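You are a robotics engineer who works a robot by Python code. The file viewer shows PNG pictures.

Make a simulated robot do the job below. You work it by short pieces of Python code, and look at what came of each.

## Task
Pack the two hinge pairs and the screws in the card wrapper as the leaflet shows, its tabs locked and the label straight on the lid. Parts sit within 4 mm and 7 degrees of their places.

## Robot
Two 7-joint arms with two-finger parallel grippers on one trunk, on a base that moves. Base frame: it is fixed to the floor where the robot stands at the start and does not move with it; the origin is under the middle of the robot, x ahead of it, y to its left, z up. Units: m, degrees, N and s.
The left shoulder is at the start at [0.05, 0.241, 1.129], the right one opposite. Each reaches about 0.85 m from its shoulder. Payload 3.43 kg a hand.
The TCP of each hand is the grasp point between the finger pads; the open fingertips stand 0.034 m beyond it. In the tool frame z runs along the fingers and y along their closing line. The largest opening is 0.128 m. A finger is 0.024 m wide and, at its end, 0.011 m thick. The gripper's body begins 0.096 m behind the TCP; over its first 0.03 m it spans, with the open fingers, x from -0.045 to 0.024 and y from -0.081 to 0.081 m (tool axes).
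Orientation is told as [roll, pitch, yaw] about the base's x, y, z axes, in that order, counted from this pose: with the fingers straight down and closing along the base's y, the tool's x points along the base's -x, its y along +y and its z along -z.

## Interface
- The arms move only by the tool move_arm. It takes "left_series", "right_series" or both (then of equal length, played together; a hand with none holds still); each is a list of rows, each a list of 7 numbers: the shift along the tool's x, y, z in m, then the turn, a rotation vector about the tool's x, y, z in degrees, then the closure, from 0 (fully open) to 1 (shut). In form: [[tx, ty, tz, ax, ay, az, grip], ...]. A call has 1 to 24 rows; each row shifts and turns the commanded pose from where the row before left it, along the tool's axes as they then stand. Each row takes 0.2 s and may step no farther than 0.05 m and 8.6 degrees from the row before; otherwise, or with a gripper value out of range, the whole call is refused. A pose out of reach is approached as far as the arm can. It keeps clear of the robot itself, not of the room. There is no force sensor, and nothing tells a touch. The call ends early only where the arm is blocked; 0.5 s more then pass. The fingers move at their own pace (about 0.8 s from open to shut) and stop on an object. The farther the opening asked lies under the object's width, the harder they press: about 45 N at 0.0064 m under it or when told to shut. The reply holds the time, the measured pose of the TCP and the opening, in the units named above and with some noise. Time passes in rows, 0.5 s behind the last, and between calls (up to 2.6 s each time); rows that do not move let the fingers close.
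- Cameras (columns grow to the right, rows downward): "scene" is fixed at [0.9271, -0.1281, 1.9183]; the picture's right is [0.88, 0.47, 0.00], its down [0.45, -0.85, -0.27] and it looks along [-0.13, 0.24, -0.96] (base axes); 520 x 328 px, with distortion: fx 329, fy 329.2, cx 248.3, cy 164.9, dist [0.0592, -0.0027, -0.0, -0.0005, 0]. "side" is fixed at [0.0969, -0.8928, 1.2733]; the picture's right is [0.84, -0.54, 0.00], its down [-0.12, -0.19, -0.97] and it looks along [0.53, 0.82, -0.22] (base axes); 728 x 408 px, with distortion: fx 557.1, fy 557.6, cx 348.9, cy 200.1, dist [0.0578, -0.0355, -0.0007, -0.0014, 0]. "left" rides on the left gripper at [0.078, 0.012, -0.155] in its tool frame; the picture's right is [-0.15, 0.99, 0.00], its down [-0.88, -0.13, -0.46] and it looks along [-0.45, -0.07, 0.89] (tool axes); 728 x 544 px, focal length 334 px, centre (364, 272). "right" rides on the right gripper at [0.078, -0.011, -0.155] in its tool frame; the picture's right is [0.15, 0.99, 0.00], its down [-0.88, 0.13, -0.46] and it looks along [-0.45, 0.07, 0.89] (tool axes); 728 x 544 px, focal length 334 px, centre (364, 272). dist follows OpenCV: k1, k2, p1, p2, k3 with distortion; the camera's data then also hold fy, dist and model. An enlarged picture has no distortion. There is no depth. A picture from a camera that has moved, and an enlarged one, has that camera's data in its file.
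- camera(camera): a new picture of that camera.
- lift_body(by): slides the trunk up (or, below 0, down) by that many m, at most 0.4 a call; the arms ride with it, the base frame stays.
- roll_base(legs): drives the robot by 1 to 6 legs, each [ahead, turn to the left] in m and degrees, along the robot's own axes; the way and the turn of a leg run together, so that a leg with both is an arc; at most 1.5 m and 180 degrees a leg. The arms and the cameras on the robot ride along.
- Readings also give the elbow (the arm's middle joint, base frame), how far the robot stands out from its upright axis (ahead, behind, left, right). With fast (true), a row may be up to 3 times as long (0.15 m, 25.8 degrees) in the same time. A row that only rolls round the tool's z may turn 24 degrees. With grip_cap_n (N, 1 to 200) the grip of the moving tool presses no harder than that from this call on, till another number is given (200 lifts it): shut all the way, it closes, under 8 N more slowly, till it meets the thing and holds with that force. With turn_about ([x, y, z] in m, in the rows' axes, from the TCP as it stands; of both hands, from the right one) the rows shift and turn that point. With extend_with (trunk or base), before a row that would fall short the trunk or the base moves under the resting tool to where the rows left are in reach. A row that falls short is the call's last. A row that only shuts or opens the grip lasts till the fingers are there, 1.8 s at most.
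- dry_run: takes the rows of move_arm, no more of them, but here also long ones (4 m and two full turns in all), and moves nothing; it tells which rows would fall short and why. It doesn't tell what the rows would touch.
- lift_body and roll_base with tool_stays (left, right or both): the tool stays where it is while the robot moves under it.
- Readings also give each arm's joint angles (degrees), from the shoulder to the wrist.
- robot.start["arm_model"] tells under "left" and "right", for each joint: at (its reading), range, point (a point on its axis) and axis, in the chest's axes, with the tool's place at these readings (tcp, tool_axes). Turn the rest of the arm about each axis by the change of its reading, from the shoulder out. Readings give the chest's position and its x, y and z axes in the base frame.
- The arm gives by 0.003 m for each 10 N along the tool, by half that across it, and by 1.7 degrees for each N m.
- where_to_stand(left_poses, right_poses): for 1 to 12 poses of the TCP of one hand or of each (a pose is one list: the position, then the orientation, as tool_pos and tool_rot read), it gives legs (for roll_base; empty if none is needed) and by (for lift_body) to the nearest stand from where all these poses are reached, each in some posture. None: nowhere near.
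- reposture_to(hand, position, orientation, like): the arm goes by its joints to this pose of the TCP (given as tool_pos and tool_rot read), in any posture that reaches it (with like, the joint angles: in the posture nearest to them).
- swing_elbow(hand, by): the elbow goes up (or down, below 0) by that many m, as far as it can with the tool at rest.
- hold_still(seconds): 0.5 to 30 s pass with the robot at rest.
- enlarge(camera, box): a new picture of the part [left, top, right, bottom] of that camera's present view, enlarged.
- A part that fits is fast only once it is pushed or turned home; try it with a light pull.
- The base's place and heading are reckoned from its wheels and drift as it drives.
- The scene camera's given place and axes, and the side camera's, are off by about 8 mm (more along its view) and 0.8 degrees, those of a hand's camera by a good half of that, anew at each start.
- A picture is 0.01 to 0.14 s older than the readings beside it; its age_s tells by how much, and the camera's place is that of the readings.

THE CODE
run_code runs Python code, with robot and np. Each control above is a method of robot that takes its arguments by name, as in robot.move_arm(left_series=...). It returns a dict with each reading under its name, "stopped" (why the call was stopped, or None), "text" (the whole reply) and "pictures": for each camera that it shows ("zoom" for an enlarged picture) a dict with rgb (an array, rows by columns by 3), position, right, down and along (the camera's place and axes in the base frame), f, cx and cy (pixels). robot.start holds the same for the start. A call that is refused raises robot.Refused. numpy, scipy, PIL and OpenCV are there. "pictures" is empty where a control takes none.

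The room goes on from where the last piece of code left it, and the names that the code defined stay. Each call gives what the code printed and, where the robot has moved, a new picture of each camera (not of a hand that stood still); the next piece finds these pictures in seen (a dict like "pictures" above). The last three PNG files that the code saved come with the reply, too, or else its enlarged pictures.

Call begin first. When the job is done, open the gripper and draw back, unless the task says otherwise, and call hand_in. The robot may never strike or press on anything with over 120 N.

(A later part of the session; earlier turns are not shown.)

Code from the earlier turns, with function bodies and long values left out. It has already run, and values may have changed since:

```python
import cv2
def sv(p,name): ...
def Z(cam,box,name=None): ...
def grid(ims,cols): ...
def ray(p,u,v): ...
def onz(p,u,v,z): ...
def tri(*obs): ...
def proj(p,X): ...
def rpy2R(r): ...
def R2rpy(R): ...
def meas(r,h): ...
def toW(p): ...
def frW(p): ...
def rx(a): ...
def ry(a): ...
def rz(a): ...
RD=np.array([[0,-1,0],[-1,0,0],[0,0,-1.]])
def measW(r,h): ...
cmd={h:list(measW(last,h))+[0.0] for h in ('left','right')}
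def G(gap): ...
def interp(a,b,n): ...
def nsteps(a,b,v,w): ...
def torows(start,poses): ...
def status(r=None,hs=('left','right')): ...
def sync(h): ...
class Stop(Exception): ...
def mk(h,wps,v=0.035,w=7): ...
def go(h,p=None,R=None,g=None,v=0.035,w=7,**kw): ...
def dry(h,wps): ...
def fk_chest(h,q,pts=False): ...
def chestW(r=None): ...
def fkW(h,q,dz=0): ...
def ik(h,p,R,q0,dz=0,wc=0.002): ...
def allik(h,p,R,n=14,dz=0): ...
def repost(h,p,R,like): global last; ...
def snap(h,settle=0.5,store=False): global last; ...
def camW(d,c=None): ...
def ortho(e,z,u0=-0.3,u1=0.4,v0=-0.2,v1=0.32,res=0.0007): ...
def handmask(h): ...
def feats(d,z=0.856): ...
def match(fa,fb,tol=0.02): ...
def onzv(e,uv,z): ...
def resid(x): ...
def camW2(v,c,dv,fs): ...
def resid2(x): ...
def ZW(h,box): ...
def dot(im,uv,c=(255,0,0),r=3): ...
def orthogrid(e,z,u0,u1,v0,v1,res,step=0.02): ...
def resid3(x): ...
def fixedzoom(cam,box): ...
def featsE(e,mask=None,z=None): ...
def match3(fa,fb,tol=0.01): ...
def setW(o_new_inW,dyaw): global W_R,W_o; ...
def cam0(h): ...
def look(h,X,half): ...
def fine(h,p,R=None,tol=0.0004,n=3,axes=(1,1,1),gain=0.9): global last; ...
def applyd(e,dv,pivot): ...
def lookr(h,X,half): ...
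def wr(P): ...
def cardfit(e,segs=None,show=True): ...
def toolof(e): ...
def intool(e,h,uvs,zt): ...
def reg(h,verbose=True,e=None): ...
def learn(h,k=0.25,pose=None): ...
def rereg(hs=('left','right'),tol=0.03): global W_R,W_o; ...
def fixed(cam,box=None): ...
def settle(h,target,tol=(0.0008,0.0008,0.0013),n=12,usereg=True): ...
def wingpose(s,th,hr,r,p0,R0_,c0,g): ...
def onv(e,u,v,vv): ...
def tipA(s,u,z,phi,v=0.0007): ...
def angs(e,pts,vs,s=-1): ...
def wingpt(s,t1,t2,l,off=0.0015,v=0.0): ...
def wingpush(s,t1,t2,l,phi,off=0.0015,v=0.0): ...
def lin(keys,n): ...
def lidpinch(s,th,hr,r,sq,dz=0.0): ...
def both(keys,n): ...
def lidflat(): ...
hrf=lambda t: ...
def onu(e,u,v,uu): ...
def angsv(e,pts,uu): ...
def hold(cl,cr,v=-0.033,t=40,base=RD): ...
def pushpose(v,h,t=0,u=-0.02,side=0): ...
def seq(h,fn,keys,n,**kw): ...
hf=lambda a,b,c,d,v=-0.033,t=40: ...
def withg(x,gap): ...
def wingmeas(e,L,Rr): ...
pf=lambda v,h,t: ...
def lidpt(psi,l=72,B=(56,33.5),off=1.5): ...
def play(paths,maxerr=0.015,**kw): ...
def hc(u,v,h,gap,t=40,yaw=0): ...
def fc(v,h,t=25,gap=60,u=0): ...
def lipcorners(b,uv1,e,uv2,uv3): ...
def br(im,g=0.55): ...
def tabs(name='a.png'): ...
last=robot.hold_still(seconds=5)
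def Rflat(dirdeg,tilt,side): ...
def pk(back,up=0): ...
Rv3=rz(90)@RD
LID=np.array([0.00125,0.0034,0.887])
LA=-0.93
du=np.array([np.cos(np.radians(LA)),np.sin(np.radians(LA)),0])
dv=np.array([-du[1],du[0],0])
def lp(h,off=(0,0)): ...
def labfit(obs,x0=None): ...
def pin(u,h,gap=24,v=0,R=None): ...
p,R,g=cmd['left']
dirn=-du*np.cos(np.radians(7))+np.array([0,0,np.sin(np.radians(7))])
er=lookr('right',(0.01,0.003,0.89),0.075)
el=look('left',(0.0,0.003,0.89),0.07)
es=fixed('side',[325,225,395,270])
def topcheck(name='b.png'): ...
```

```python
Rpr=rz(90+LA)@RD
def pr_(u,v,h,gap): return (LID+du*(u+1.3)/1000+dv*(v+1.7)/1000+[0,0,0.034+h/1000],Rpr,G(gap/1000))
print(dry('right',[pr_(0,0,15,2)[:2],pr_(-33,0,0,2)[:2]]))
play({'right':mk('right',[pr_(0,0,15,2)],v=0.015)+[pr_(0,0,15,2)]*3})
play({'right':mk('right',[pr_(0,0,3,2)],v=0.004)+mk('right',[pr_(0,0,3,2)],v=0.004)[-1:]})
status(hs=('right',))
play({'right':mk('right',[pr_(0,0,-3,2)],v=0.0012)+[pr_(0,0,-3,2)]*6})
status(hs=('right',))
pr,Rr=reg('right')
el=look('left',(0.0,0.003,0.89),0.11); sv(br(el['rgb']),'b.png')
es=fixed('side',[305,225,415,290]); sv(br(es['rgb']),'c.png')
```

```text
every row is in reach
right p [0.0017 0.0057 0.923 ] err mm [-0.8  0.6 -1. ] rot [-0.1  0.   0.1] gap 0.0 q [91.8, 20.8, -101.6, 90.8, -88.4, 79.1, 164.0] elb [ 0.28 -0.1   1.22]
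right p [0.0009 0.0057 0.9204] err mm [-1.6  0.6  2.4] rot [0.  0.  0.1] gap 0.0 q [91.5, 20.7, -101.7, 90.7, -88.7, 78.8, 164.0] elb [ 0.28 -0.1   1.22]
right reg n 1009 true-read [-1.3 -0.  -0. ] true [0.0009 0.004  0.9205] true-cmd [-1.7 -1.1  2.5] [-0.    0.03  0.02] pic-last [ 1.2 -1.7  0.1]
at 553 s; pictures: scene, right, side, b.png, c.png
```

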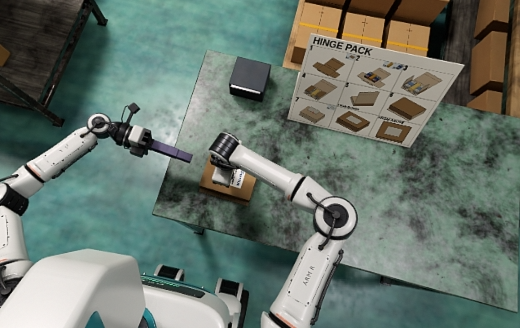

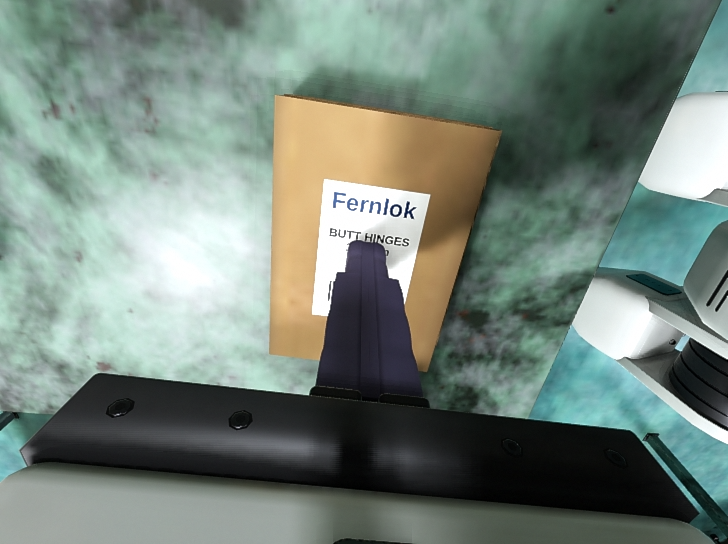

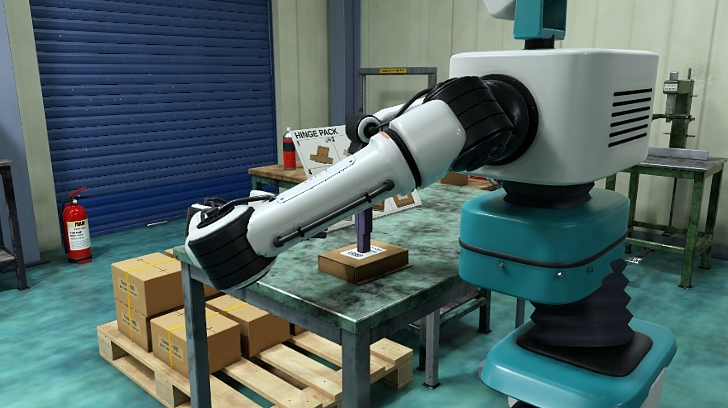

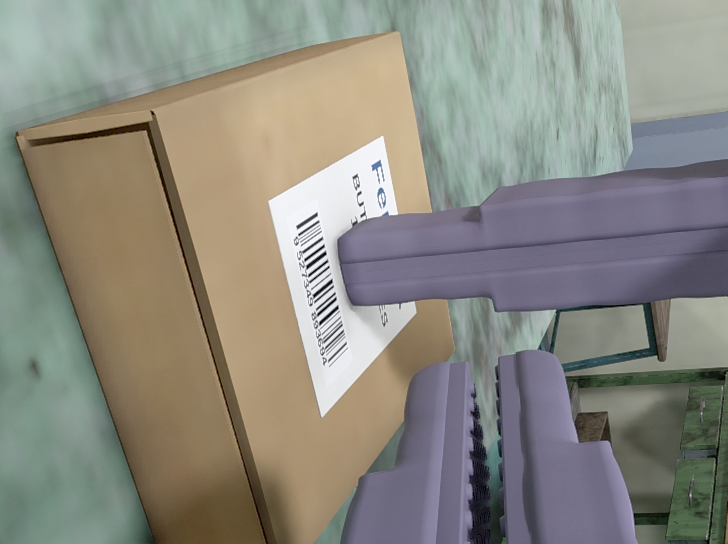

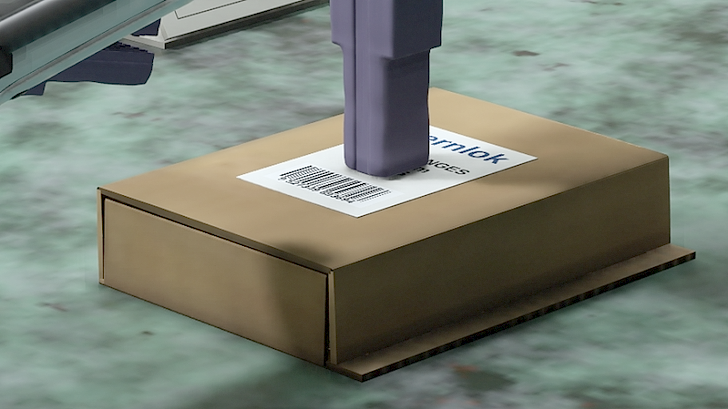

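```python
play({'right':mk('right',[pr_(0,0,-4.5,2)],v=0.001)+[pr_(0,0,-4.5,2)]*6}); status(hs=('right',))
for u in (-31,31):
    play({'right':mk('right',[(cmd['right'][0]+[0,0,0.014],None,None)],v=0.005)})
    play({'right':mk('right',[pr_(u,0,9,32)],v=0.012)+[pr_(u,0,9,32)]*3})
    play({'right':mk('right',[pr_(u,0,2.5,32)],v=0.003)})
    play({'right':mk('right',[pr_(u,0,-4.2,32)],v=0.0012)+[pr_(u,0,-4.2,32)]*6}); status(hs=('right',))
    es=fixed('side',[305,225,415,290]); sv(br(es['rgb']),'c%d.png'%(u>0))
play({'right':mk('right',[(cmd['right'][0]+[0,0,0.02],None,None)],v=0.005)})
play({'right':mk('right',[((0.05,0.005,0.985),Rv3,0.0)],v=0.02,w=5)+[(np.array((0.05,0.005,0.985)),Rv3,0.0)]*3})
e=topcheck()
```

```text
right p [0.0008 0.0056 0.9203] err mm [-1.8  0.6  3.8] rot [0.  0.  0.1] gap 0.0 q [91.5, 20.7, -101.7, 90.6, -88.7, 78.8, 164.0] elb [ 0.28 -0.1   1.22]
right p [-0.0279  0.0052  0.9207] err mm [ 0.5 -0.3  3.9] rot [ 0.2 -0.   0. ] gap 0.032 q [90.9, 15.4, -101.1, 86.5, -88.5, 79.4, 165.3] elb [ 0.25 -0.09  1.21]
right p [0.0339 0.0049 0.9207] err mm [0.3 0.3 3.9] rot [ 0.1 -0.   0. ] gap 0.0321 q [91.4, 26.0, -102.3, 94.2, -89.6, 78.3, 162.4] elb [ 0.3  -0.11  1.22]
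right reg n 1935 true-read [-1.3  1.  -0.8] true [0.0483 0.0036 0.9856] true-cmd [-1.7 -1.4  0.6] [-0.28  0.11  0.01] pic-last [ 0.1 -3.   0.5]
label centre mm 1.76 3.56 size 90.2 60.1 angle 0.9
at 569 s; pictures: scene, right, side, c0.png, c1.png, b.png
```

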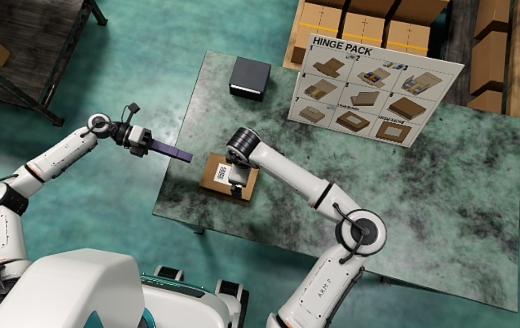

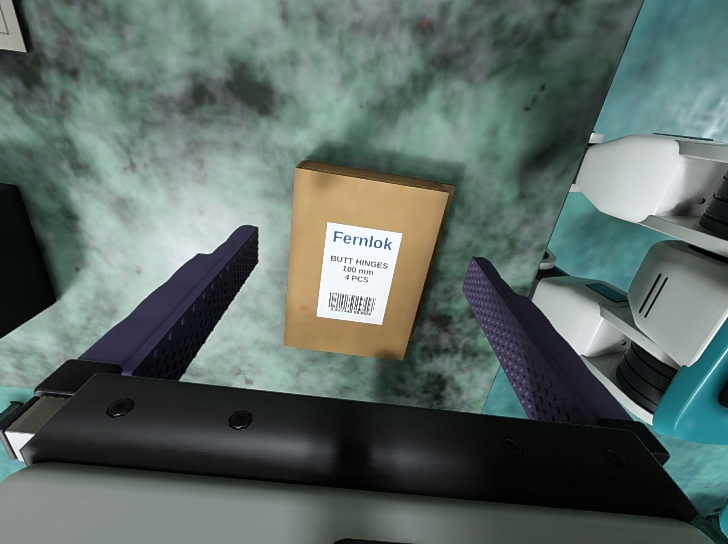

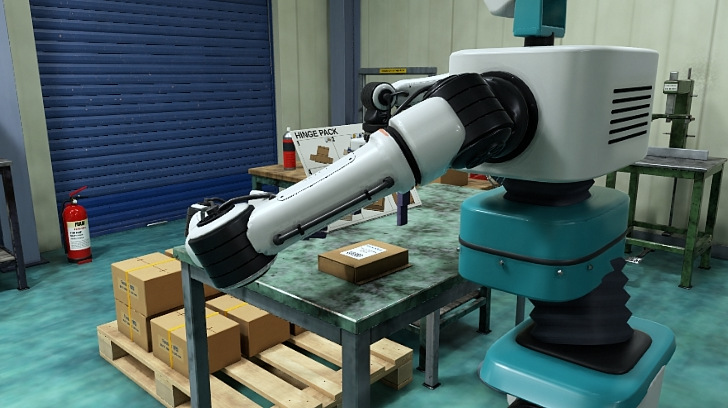

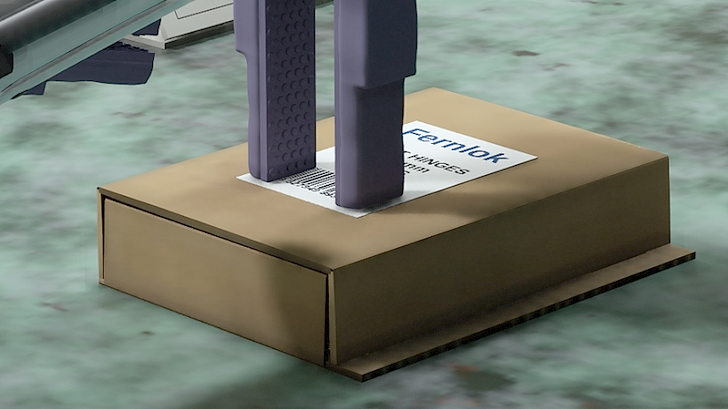

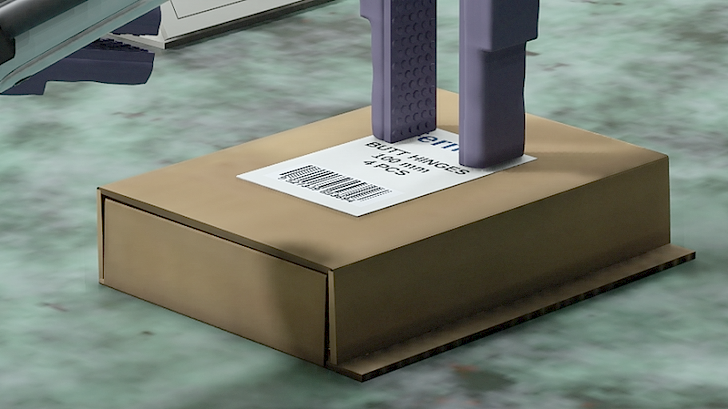

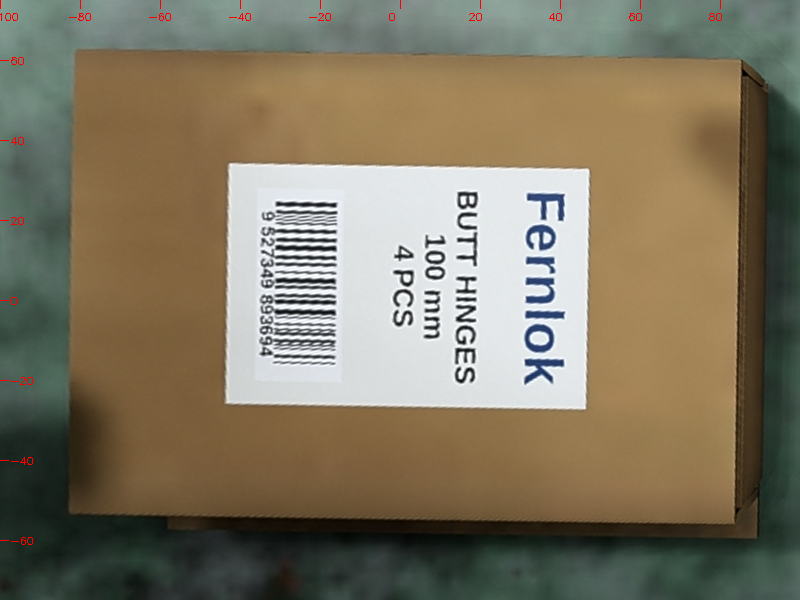

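```python
play({'right':mk('right',[pr_(0,0,15,2)],v=0.015)+[pr_(0,0,15,2)]*4})
play({'right':mk('right',[pr_(0,0,2.5,2)],v=0.004)})
play({'right':mk('right',[pr_(0,0,-1.4,2)],v=0.001)+[pr_(0,0,-1.4,2)]*2}); status(hs=('right',))
s0=fixed('side',[305,225,415,290]); l0=look('left',(0.0,0.003,0.89),0.11)
play({'right':mk('right',[pr_(-3,0,-1.4,2)],v=0.0006)+[pr_(-3,0,-1.4,2)]*2}); status(hs=('right',))
s1=fixed('side',[305,225,415,290])
sv(grid([br(s0['rgb']),br(s1['rgb'])],1),'a.png')
play({'right':mk('right',[(cmd['right'][0]+[0,0,0.02],None,None)],v=0.005)})
play({'right':mk('right',[((0.05,0.005,0.985),Rv3,0.0)],v=0.02,w=5)+[(np.array((0.05,0.005,0.985)),Rv3,0.0)]*3})
e=topcheck()
```

```text
right p [0.0018 0.0051 0.9196] err mm [-0.7 -0.   0. ] rot [ 0.4 -0.1  0.1] gap 0.0 q [90.7, 20.8, -101.3, 91.0, -89.9, 78.9, 164.4] elb [ 0.28 -0.1   1.21]
right p [-0.0006  0.0043  0.9217] err mm [-0.2 -0.9  2.1] rot [ 0.4 -0.1  0.1] gap 0.0 q [90.7, 20.4, -101.3, 90.8, -89.8, 79.0, 164.6] elb [ 0.28 -0.1   1.21]
right reg n 1958 true-read [-1.  -0.4 -0.1] true [0.0496 0.0036 0.9855] true-cmd [-0.4 -1.4  0.5] [-0.22  0.14 -0.01] pic-last [-0.5 -0.5  0.8]
label centre mm 1.73 3.54 size 90.3 60.2 angle 0.87
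at 577 s; pictures: scene, side, a.png, b.png
```

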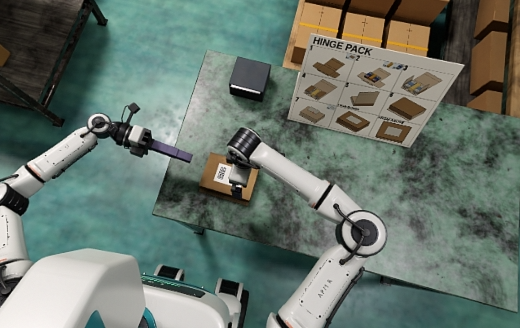

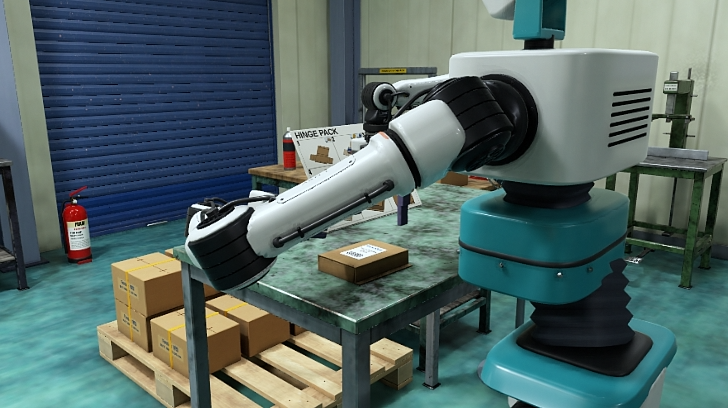

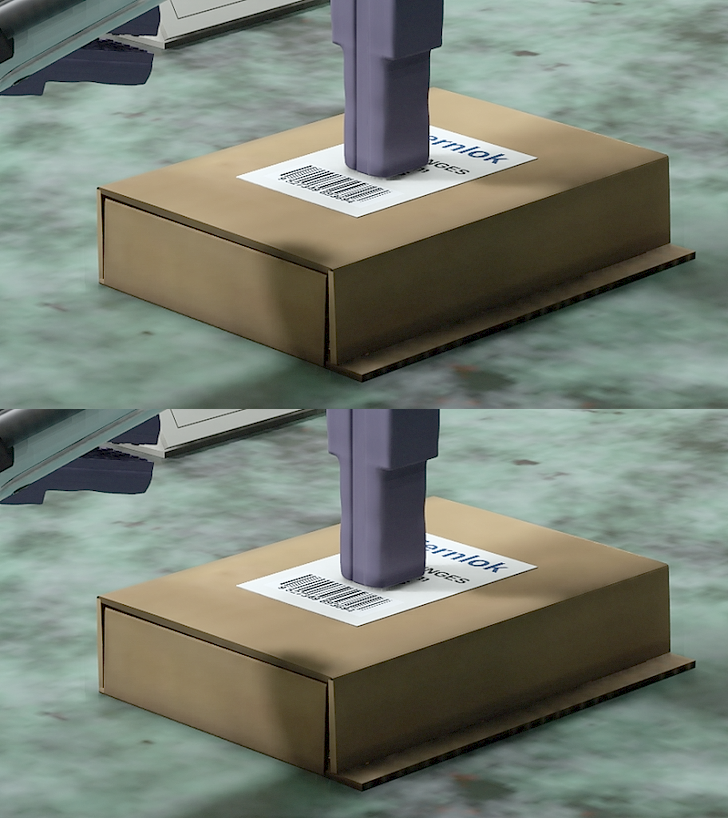

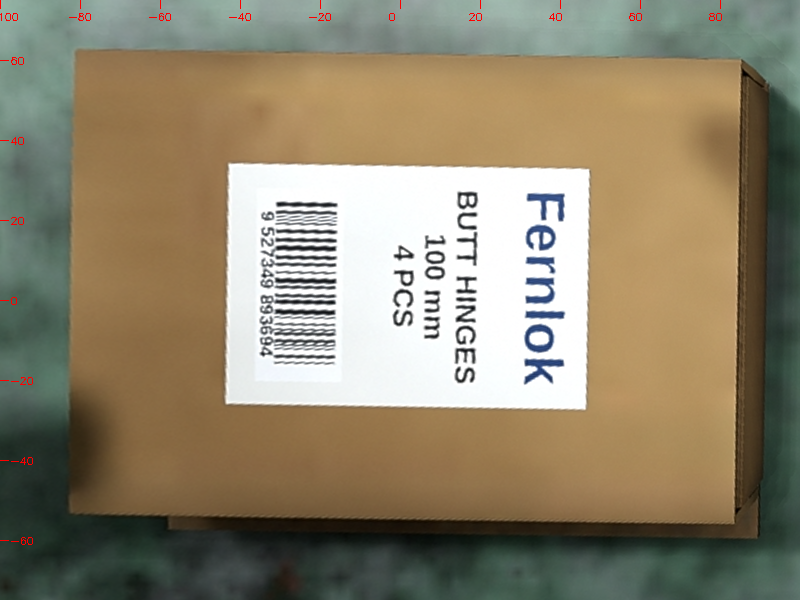

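```python
play({'right':mk('right',[pr_(0,0,15,2)],v=0.015)+[pr_(0,0,15,2)]*4})
play({'right':mk('right',[pr_(0,0,2.5,2)],v=0.004)})
play({'right':mk('right',[pr_(0,0,-2.6,2)],v=0.001)+[pr_(0,0,-2.6,2)]*2}); status(hs=('right',)); a0=reg('right')[0]
s0=fixed('side',[325,235,385,270])
play({'right':mk('right',[pr_(-3,0,-2.6,2)],v=0.0006)+[pr_(-3,0,-2.6,2)]*2}); status(hs=('right',)); a1=reg('right')[0]
s1=fixed('side',[325,235,385,270]); print('finger moved',np.round((a1-a0)*1000,1))
sv(grid([br(s0['rgb']),br(s1['rgb'])],1),'a.png')
play({'right':mk('right',[(cmd['right'][0]+[0,0,0.02],None,None)],v=0.005)})
play({'right':mk('right',[((0.05,0.005,0.985),Rv3,0.0)],v=0.02,w=5)+[(np.array((0.05,0.005,0.985)),Rv3,0.0)]*3})
e=topcheck()
```

```text
right p [0.0019 0.0049 0.9209] err mm [-0.7 -0.2  2.5] rot [0.4 0.1 0. ] gap 0.0 q [90.8, 21.0, -100.8, 91.3, -89.9, 79.4, 164.7] elb [ 0.28 -0.1   1.21]
right reg n 957 true-read [-1.  -0.5  0.1] true [0.0004 0.0036 0.9206] true-cmd [-2.2 -1.4  2.2] [ 0.43  0.06 -0.04] pic-last [-0.5 -0.7 -0.4]
right p [0.0016 0.0049 0.9209] err mm [ 2.  -0.2  2.5] rot [ 0.2 -0.2 -0.1] gap 0.0 q [90.8, 20.6, -100.8, 90.9, -89.8, 79.7, 164.7] elb [ 0.28 -0.1   1.21]
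right reg n 990 true-read [-1.7 -1.  -0.4] true [0.     0.0037 0.9206] true-cmd [ 0.5 -1.4  2.2] [ 0.32 -0.22 -0.1 ] pic-last [ 0.1 -0.2  0.1]
finger moved [-0.3  0.1  0. ]
right reg n 1995 true-read [-0.8 -1.1 -0.3] true [0.0474 0.0034 0.9845] true-cmd [-2.6 -1.6 -0.5] [ 0.16  0.12 -0.04] pic-last [-1.3 -0.9 -0.3]
label centre mm 1.72 3.58 size 90.3 60.2 angle 0.88
at 586 s; pictures: scene, side, a.png, b.png
```

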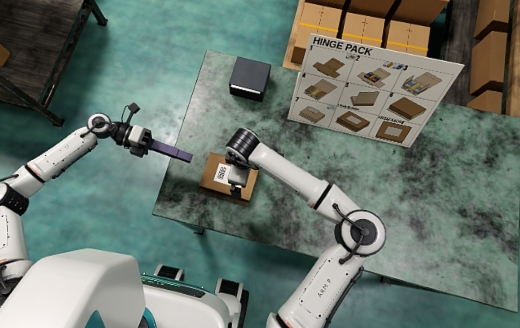

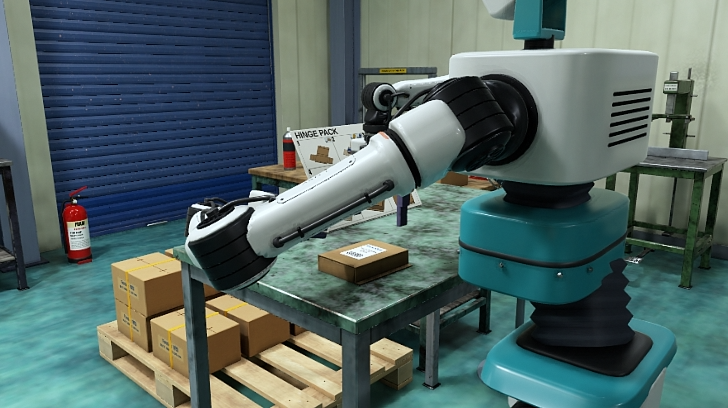

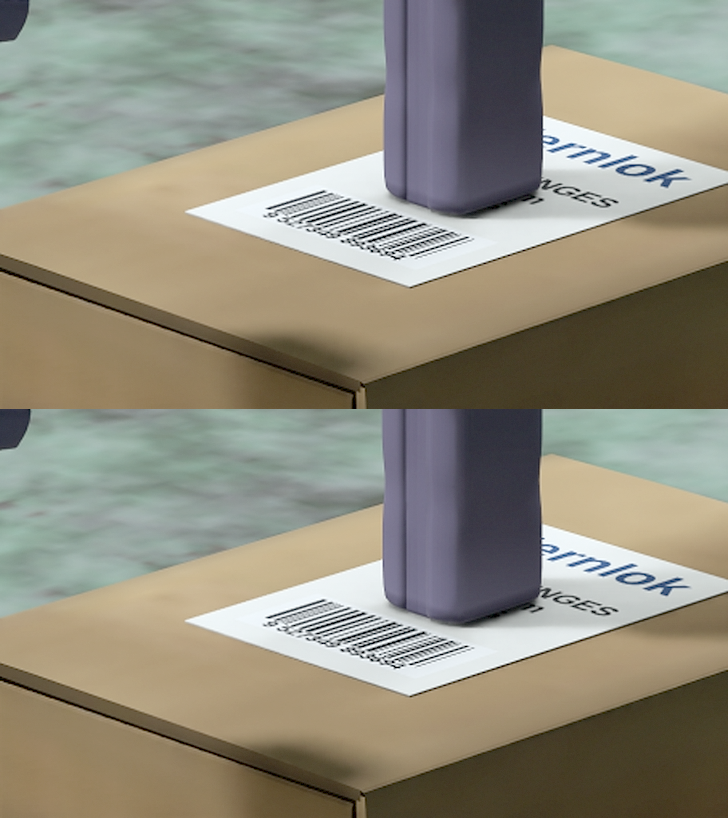

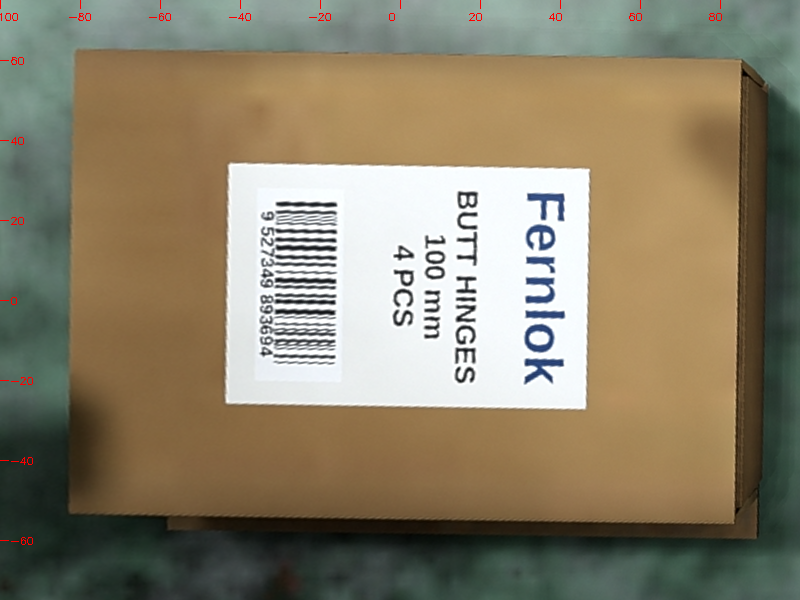

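```python
d1=dry('right',[((0.30,0.0,1.06),rz(90)@rx(20)@RD)]); d2=dry('left',[((-0.20,0.005,1.08),None)]); print(d1,d2)
if 'every row' in d1: go('right',(0.30,0.0,1.06),rz(90)@rx(20)@RD,0.0)
if 'every row' in d2:
    go('left',(-0.20,0.005,1.08),None,None,grip_cap_n=200)
    p,R,g=cmd['left']; play({'left':[(p,R,0.0)]*4})
robot.hold_still(seconds=3)
status()
es=fixed('side',[305,225,415,290]); sv(br(es['rgb']),'a.png')
e4=fixed('scene',[170,30,470,230]); sv(br(e4['rgb']),'b.png')
er=look('right',(0.0,0.0,0.87),0.13); sv(br(er['rgb'][::-1,::-1]),'c.png')
```

```text
every row is in reach every row is in reach
left p [-0.1984  0.0051  1.0808] err mm [1.6 0.1 0.8] rot [0.1 0.3 0.1] gap 0.1279 q [59.3, 54.4, -57.7, 87.0, -34.9, 70.1, 11.1] elb [-0.53 -0.27  1.12]
right p [0.2985 0.0005 1.0597] err mm [-1.5  0.5 -0.3] rot [-0.  -0.1 -0.4] gap 0.1277 q [99.8, 73.0, -88.6, 94.7, -68.4, 91.5, 117.8] elb [ 0.49 -0.27  1.23]
at 595 s; pictures: scene, right, left, side, a.png, b.png, c.png
```

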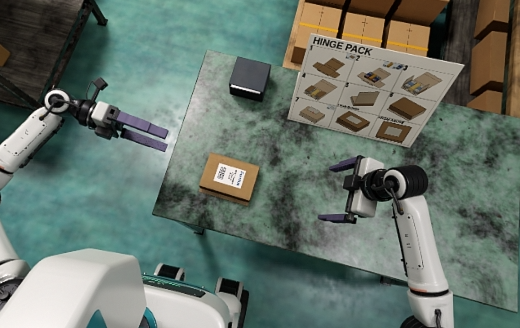

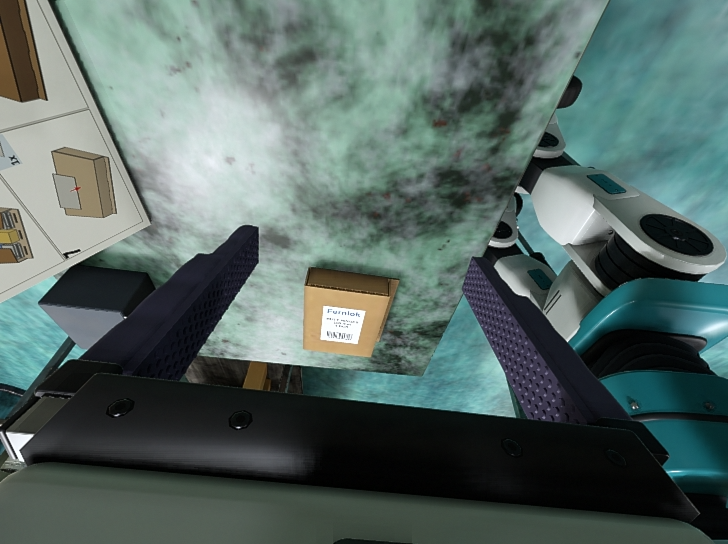

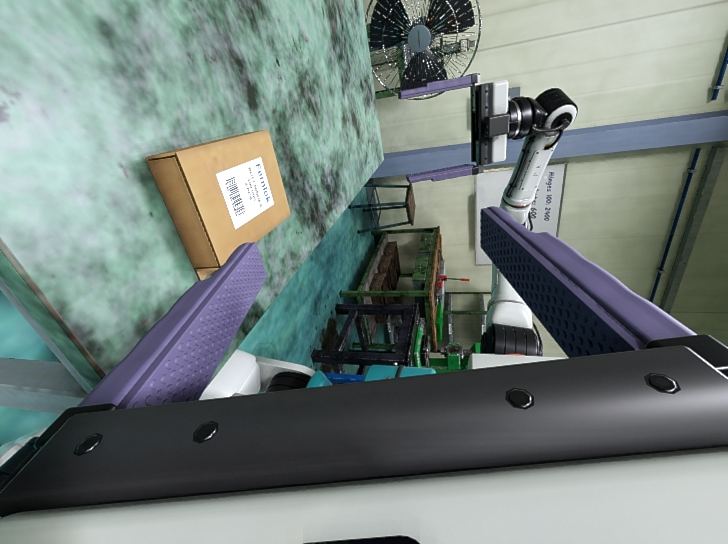

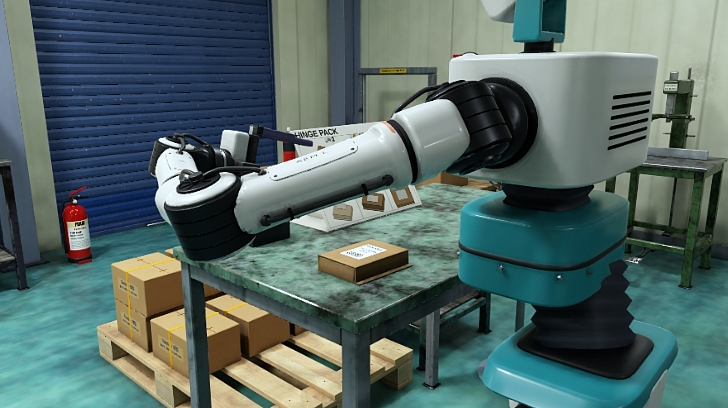

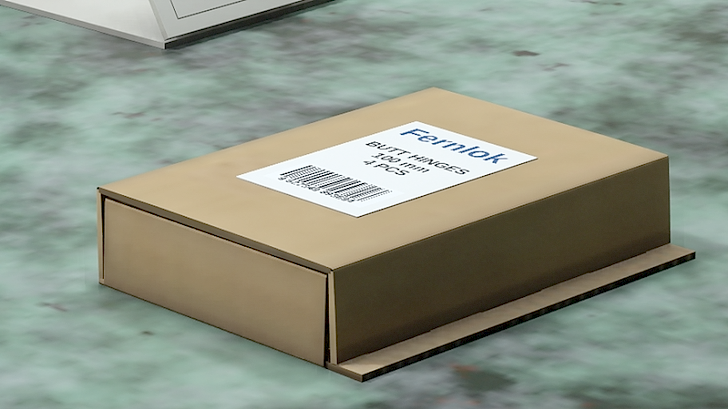

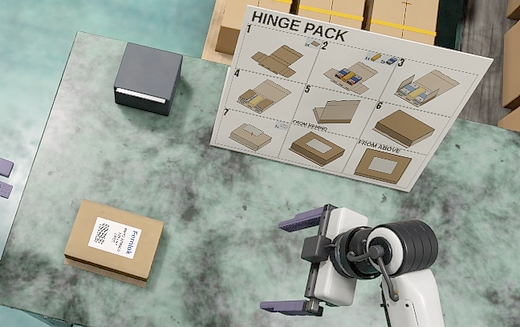

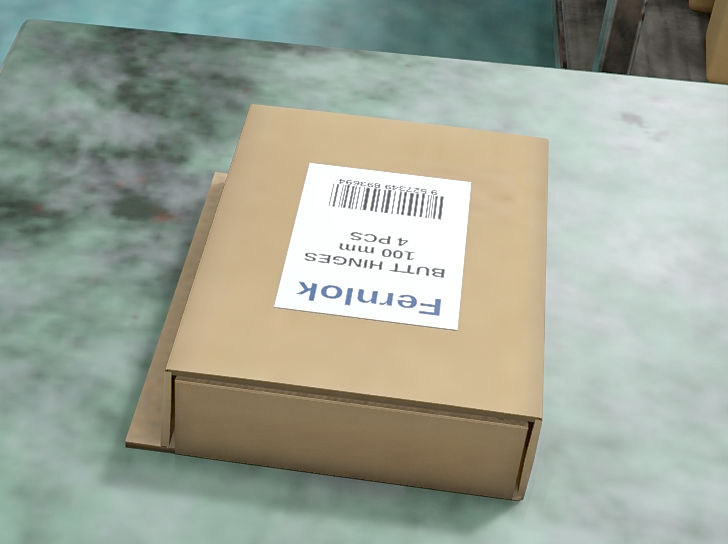

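Request:
hand_in()

```text
Handed in.
```

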